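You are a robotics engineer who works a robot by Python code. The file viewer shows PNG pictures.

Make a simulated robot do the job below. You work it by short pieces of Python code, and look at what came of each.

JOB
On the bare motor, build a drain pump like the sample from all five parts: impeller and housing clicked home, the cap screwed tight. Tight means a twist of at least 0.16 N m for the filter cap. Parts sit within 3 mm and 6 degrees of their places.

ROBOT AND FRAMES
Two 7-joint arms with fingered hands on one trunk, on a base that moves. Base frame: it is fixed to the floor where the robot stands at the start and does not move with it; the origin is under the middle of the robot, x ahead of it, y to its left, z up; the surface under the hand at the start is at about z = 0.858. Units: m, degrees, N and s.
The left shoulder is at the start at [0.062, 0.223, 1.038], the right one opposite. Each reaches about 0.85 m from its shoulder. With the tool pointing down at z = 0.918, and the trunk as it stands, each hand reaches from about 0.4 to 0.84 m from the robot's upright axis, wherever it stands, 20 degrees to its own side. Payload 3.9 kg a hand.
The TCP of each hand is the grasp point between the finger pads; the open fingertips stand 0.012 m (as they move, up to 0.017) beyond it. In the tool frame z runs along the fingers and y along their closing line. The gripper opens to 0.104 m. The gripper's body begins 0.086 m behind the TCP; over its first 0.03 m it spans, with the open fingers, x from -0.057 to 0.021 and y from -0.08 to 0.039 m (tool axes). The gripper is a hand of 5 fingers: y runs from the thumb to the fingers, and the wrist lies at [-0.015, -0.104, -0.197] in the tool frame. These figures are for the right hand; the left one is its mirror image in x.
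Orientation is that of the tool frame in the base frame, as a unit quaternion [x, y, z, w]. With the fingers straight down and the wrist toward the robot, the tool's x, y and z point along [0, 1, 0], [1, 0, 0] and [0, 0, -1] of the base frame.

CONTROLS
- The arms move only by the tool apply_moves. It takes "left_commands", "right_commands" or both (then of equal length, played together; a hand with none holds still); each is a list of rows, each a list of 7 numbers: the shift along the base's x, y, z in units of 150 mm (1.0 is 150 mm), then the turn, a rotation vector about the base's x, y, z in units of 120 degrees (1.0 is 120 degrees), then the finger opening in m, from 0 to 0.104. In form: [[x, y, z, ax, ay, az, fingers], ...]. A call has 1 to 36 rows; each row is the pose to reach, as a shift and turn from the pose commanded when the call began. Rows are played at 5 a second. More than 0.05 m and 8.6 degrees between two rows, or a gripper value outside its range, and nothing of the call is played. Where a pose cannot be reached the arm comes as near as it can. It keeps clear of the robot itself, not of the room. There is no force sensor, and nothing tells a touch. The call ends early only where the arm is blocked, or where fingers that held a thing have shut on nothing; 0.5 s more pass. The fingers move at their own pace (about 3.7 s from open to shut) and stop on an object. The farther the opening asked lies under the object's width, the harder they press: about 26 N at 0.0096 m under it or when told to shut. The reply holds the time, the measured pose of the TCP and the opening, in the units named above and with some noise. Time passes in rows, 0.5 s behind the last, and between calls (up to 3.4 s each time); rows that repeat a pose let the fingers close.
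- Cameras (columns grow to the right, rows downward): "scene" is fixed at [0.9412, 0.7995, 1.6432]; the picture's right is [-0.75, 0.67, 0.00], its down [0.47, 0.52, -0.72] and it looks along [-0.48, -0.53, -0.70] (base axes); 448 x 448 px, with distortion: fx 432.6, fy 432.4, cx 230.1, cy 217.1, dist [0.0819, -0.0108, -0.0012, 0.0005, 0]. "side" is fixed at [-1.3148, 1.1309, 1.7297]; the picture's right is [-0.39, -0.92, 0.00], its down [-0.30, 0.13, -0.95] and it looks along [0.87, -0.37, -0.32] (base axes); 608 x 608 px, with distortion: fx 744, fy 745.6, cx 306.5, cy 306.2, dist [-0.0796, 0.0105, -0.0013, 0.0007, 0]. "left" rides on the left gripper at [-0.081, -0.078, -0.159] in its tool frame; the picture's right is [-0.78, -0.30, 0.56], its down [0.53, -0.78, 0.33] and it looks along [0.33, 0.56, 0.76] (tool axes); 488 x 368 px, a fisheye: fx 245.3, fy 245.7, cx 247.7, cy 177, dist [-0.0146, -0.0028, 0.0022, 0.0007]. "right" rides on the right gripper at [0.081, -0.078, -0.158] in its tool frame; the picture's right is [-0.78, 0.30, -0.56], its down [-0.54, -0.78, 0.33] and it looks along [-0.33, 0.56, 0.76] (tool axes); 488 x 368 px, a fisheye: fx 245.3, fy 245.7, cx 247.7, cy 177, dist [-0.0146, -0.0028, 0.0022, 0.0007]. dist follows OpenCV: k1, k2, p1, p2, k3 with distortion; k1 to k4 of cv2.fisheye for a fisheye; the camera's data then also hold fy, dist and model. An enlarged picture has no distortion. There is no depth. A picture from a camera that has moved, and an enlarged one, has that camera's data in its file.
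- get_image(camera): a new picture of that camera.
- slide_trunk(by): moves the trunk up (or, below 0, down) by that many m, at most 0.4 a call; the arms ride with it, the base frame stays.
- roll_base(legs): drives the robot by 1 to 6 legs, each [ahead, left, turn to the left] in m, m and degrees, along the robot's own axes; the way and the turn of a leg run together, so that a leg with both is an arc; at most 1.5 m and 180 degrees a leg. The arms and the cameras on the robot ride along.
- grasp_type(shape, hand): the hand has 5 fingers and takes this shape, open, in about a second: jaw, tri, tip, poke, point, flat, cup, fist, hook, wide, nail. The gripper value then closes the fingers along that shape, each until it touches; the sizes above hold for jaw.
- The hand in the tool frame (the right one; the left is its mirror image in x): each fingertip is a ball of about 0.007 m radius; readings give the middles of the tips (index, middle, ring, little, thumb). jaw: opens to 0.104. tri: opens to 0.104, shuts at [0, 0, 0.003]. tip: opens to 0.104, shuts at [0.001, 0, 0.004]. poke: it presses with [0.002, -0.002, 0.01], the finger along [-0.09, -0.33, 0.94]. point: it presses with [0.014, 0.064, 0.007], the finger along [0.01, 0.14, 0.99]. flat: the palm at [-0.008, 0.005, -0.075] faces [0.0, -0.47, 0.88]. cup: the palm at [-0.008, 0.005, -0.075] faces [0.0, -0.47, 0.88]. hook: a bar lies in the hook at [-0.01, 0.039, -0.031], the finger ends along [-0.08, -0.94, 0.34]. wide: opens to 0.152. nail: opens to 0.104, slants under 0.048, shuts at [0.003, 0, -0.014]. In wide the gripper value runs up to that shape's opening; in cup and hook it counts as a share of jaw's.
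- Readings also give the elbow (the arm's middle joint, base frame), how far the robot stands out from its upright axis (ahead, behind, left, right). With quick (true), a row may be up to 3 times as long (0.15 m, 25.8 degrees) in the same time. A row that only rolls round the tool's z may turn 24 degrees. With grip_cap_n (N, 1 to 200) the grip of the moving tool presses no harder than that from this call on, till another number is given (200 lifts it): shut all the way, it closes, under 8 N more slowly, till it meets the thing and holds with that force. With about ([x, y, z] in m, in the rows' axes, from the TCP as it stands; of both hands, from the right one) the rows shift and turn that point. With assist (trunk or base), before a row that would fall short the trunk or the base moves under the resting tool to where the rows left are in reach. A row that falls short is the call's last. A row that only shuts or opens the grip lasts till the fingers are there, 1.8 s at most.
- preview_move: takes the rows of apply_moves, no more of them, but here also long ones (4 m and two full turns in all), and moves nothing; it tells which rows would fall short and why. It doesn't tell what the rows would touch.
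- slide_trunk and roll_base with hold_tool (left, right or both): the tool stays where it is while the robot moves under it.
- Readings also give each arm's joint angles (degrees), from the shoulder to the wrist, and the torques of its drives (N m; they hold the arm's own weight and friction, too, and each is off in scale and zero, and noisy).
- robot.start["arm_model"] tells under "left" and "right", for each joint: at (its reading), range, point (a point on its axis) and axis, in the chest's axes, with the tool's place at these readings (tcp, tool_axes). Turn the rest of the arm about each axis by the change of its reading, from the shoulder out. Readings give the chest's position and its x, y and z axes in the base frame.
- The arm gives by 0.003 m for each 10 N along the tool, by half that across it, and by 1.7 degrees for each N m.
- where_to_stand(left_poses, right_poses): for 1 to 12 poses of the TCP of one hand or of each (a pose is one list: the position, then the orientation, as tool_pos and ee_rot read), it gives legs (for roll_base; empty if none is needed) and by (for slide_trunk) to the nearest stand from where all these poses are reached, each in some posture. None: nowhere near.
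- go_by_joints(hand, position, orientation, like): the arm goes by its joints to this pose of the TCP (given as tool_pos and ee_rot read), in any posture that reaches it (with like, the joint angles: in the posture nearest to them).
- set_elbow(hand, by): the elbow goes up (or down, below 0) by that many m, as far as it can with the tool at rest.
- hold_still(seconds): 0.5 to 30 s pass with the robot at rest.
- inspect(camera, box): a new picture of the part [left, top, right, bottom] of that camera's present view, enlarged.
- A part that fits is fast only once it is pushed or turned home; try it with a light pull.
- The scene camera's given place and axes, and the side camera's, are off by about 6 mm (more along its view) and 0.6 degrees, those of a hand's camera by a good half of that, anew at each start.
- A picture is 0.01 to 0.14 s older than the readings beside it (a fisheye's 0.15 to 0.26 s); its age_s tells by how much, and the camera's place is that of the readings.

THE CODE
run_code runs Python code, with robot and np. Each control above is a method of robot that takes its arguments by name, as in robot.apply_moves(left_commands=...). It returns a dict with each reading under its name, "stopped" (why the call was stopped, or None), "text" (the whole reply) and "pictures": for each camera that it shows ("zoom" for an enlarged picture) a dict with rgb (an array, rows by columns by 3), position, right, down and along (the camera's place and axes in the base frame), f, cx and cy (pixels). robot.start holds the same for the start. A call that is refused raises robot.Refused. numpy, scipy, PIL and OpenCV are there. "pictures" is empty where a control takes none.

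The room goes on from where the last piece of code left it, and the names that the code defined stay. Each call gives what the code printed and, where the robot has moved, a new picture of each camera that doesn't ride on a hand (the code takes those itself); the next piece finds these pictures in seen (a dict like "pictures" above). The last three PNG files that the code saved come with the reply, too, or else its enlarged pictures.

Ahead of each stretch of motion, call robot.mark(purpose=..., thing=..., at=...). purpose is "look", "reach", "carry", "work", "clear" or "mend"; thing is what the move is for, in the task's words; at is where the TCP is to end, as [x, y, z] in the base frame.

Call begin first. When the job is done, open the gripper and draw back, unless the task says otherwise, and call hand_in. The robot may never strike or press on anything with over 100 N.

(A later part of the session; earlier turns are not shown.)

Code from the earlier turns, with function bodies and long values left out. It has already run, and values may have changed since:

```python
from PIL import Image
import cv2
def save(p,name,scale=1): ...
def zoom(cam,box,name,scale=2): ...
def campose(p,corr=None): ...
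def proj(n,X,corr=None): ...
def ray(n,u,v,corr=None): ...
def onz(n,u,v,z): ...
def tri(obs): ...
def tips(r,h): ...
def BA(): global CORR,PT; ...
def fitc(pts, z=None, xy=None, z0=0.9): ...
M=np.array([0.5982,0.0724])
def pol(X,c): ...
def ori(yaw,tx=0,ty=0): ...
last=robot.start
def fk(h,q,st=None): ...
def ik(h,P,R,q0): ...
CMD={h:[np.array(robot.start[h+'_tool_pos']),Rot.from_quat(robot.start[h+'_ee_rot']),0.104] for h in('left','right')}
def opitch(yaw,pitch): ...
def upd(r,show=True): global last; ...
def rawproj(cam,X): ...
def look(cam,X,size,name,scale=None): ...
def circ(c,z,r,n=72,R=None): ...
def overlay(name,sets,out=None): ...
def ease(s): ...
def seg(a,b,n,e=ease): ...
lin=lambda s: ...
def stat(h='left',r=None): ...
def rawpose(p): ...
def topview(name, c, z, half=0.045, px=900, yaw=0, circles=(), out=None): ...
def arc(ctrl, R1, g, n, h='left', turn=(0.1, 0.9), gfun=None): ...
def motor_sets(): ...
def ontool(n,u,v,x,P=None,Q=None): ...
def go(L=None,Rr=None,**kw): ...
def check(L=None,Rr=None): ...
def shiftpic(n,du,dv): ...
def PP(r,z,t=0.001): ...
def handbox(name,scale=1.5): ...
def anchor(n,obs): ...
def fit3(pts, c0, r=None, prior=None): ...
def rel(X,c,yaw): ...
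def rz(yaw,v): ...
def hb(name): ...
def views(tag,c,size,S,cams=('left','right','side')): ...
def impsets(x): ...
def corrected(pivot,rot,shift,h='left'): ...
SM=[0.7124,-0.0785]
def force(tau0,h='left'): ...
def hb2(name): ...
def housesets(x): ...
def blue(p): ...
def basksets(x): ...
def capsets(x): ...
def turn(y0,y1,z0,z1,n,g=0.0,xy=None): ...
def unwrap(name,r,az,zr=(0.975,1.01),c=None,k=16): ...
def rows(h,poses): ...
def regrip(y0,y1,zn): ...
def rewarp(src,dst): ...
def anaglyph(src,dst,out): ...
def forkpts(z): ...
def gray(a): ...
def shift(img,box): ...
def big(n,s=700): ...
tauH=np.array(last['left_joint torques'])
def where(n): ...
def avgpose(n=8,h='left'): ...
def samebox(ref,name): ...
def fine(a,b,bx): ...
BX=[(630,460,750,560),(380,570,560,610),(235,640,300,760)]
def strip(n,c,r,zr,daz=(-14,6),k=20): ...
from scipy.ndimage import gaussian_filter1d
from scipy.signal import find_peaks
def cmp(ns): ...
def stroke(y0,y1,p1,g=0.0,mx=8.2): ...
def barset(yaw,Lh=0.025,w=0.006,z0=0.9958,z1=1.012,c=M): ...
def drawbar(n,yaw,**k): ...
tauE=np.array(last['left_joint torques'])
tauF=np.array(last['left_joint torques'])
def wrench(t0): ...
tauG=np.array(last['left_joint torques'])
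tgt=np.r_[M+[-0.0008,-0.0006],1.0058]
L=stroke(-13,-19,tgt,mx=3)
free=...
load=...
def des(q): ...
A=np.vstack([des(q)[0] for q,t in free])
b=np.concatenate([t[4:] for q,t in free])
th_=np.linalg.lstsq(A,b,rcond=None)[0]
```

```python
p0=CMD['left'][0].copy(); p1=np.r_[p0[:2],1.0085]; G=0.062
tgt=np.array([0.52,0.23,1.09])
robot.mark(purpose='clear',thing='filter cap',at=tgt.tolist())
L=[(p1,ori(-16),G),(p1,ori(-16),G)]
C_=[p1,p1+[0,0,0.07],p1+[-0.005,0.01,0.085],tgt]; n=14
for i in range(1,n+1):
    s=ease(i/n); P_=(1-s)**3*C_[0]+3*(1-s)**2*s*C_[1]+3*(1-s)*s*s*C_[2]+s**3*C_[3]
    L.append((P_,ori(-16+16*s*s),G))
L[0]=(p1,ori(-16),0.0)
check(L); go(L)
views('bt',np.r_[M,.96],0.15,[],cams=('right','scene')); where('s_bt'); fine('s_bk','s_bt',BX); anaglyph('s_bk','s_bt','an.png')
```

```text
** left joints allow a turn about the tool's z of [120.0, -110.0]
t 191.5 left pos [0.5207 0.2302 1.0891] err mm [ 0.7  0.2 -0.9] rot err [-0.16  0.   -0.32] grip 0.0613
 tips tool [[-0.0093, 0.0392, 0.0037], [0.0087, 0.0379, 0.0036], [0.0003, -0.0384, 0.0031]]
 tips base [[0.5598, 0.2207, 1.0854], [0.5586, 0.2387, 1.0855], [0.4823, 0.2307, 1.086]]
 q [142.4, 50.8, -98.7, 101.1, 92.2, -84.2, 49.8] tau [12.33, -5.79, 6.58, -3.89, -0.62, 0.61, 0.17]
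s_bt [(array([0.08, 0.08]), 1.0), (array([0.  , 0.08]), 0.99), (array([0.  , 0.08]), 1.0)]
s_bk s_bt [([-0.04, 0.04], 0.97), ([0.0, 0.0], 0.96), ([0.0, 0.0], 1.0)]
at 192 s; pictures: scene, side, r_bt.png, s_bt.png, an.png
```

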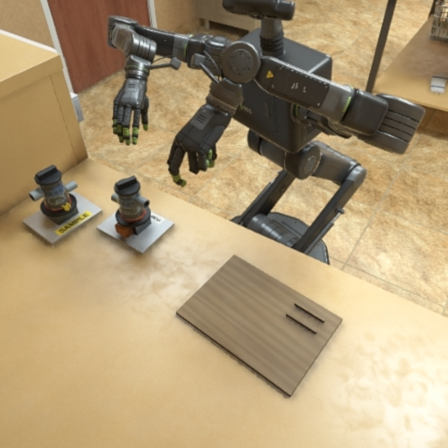

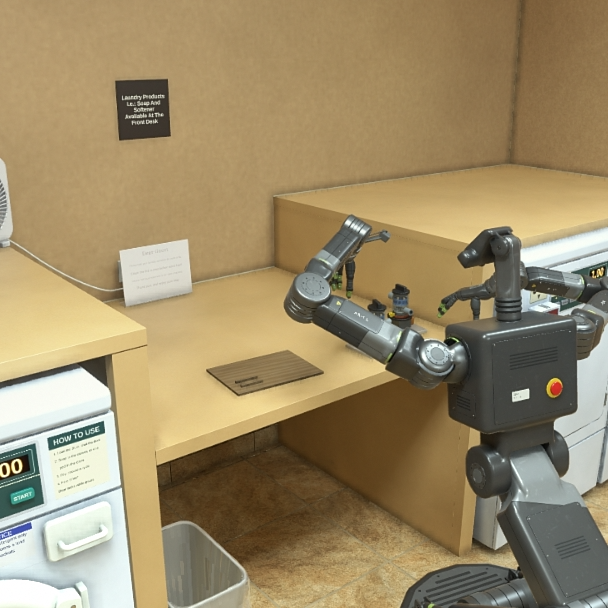

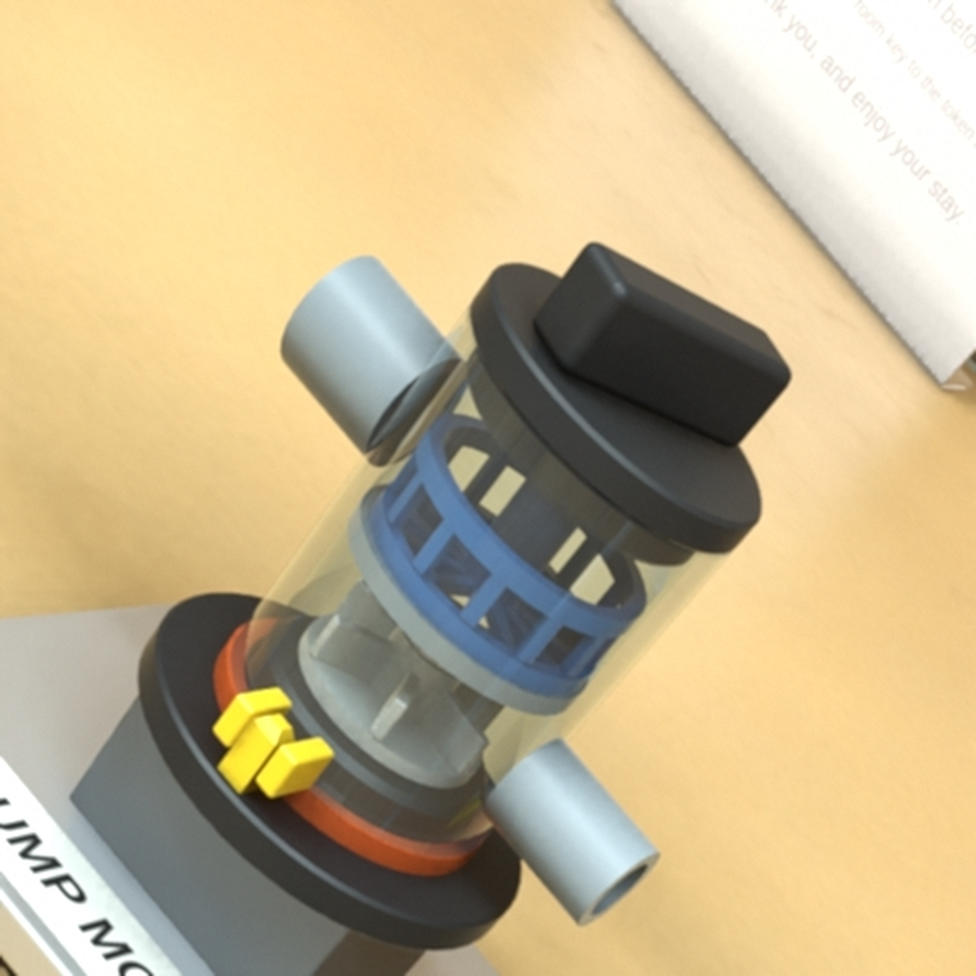

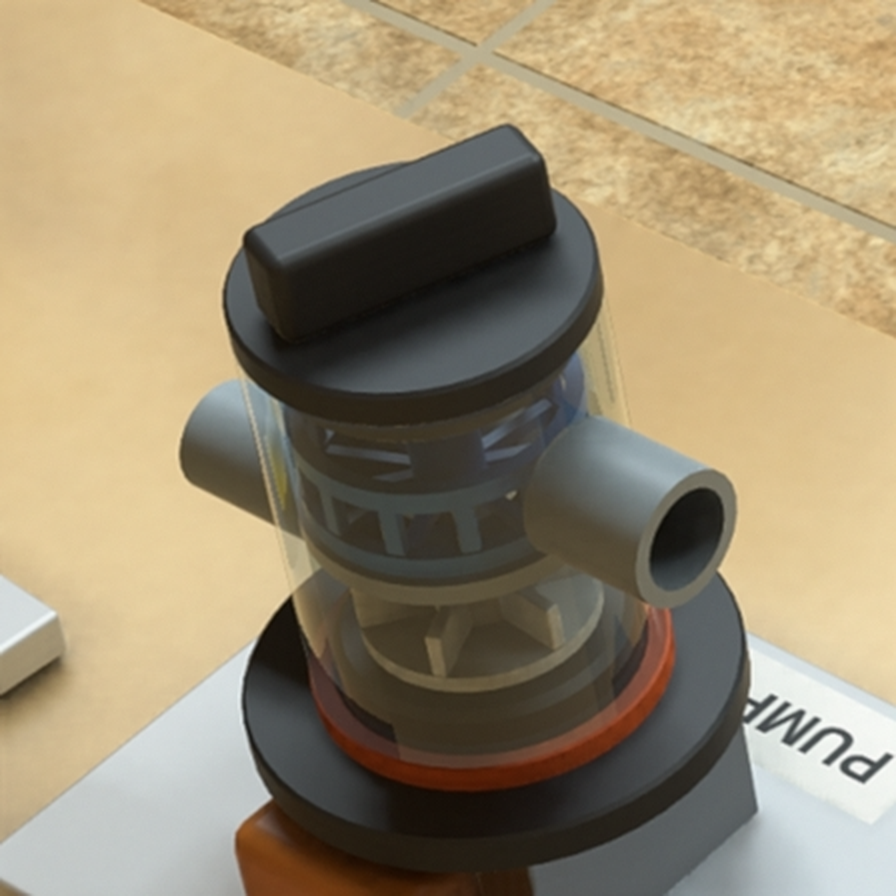

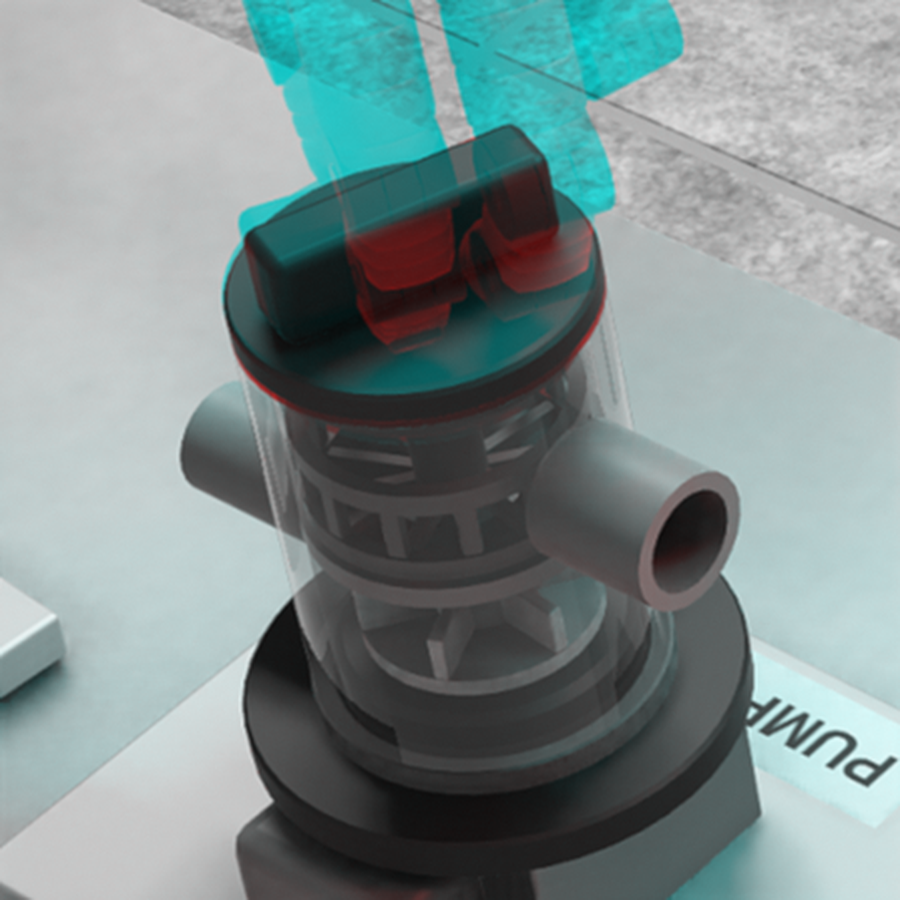

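```python
IB=[(360,640,560,700),(420,600,470,680)]
for a in ('s_z','s_am','s_bc'): fine(a,'s_bt',IB+[BX[2]])
fine('s_bs','s_bt',[(300,140,545,320)])
for n,c in (('s_smp2',SM),('s_bt',M)):
    im,zz=strip(n,c,0.0275,(0.9,1.0),k=14)
    g=np.linalg.norm(gaussian_filter1d(im.mean(1),2,axis=0,order=1),axis=1); pk,_=find_peaks(g,height=0.8); print(n,np.round(zz[pk]*1000,1))
rowsI=[]
for cam in ('scene','side'):
    a=np.asarray(robot.start['pictures'][cam]['rgb']).astype(np.uint8); b=np.asarray(robot.get_image(camera=cam)['pictures'][cam]['rgb']).astype(np.uint8)
    rowsI.append(np.hstack([cv2.resize(x,(608,608)) for x in (a,b)]))
Image.fromarray(np.vstack(rowsI)).save('t1.png')
ts=[cv2.resize(rewarp(n,'s_ba')[250:410,140:340],(500,400),interpolation=cv2.INTER_CUBIC) for n in ('s_r','s_s','s_t','s_u','s_x','s_bt')]
Image.fromarray(np.vstack([np.hstack(ts[:3]),np.hstack(ts[3:])])).save('t2.png')
```

```text
s_z s_bt [([0.0, 0.0], 0.87), ([-0.04, 0.04], 0.47), ([0.0, -0.04], 1.0)]
s_am s_bt [([0.08, 0.13], 0.98), ([0.08, 0.08], 0.96), ([0.04, 0.08], 1.0)]
s_bc s_bt [([0.0, 0.0], 0.99), ([0.0, 0.21], 0.92), ([0.0, -0.04], 0.99)]
s_bs s_bt [([0.17, 0.0], 0.54)]
s_smp2 [995.9 994.6 989.  988.1 985.4 984.8 975.8 973.5 969.5 962.1 959.5 954.3 950.2 942.  933.  930.1 923.5 916.6 914.1 908.9]
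s_bt [995.3 993.8 988.4 984.6 973.8 969.6 960.6 959.7 955.9 953.9 949.8 933.4 930.2 915.9 913.1 907.8]
at 192 s; pictures: t1.png, t2.png
```

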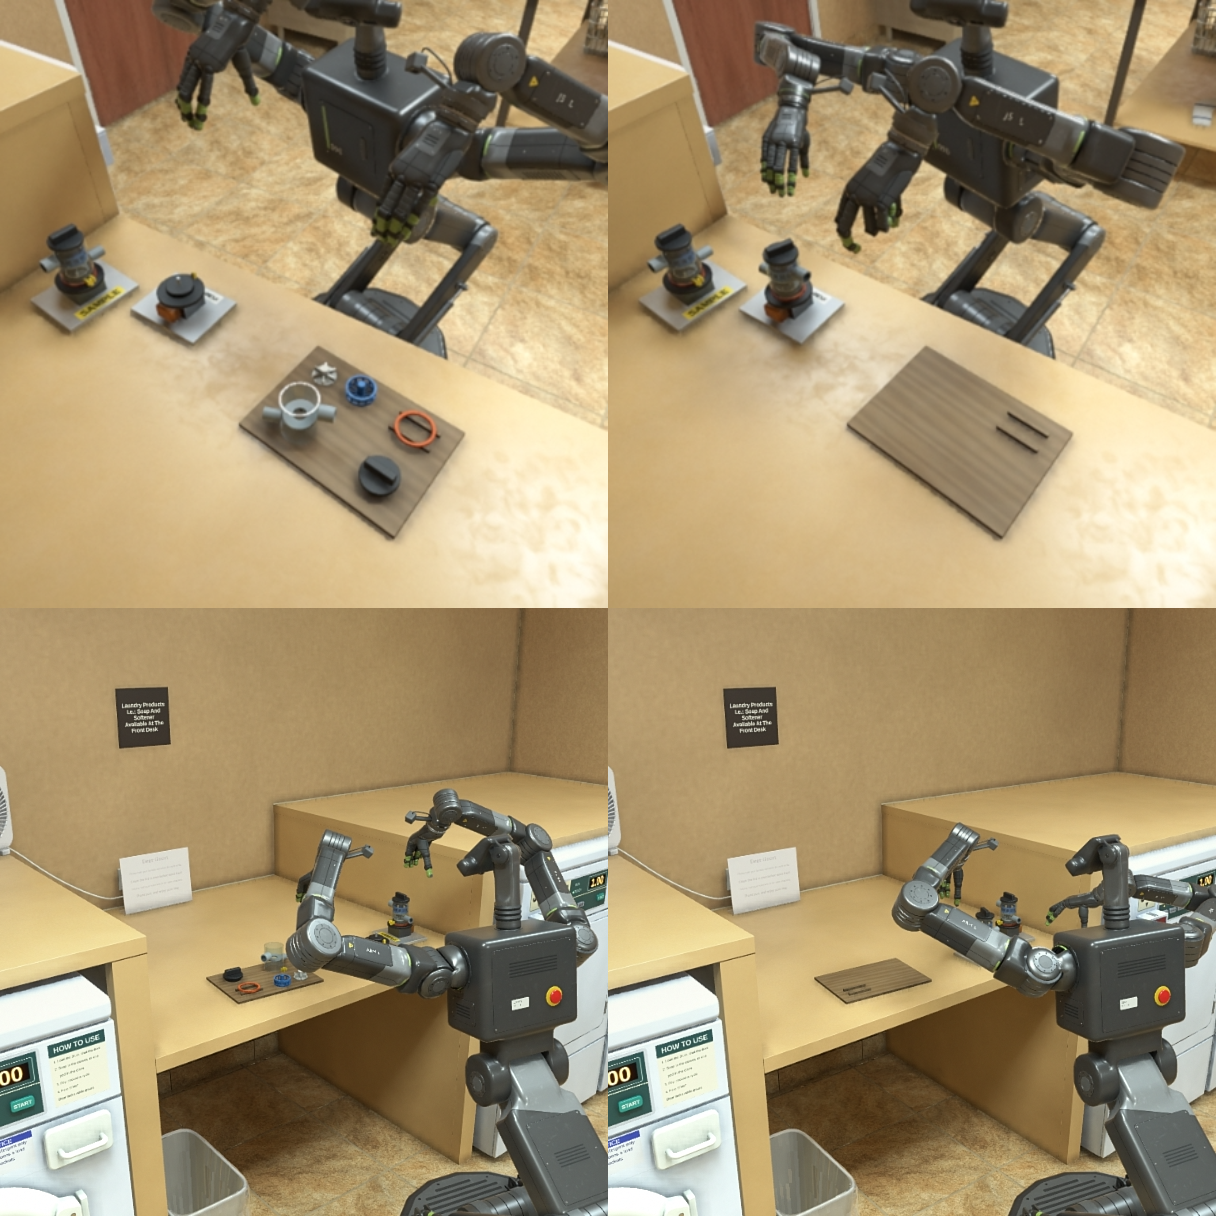

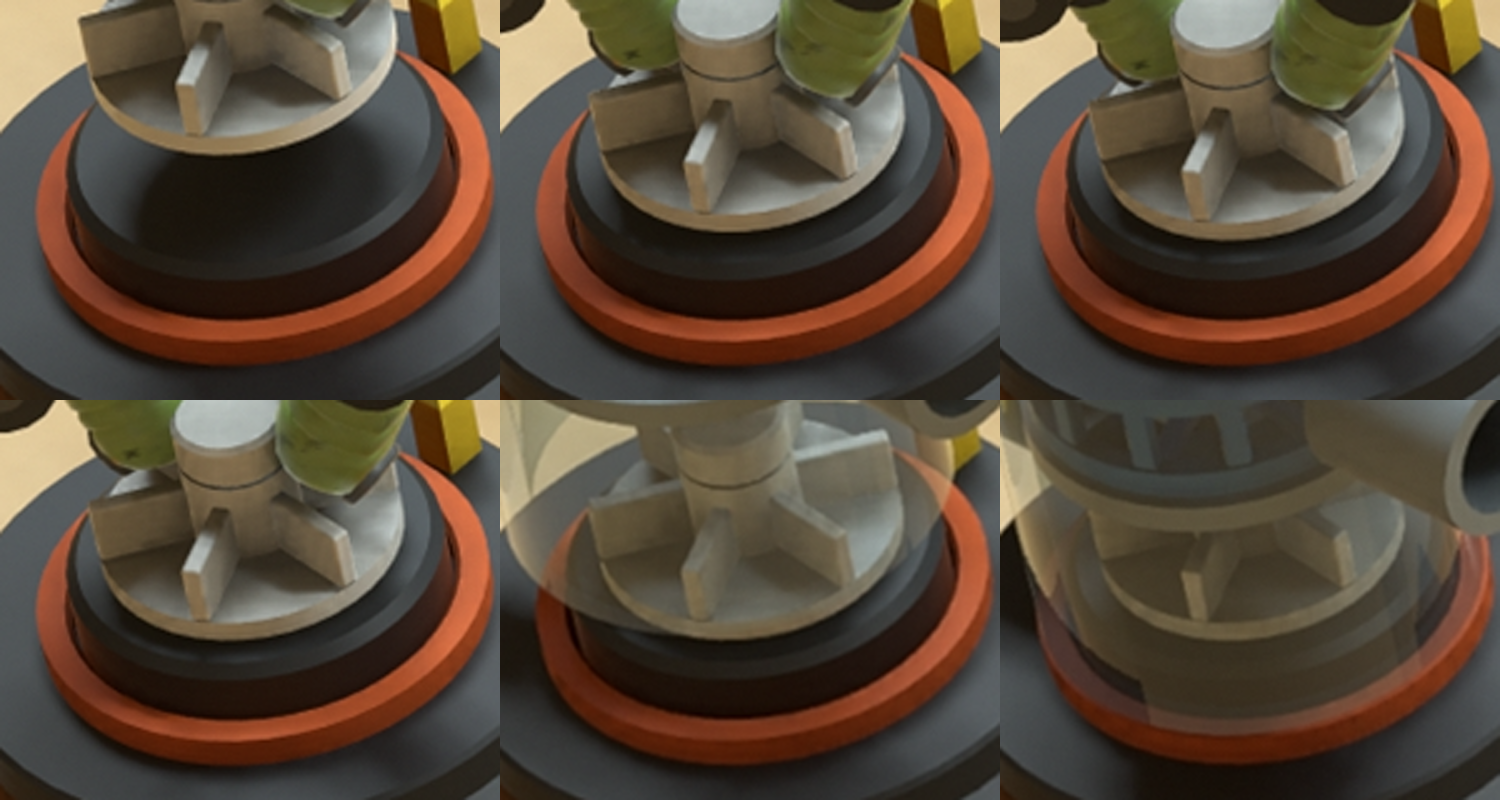

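Request:
hand_in()

```text
Handed in.
```

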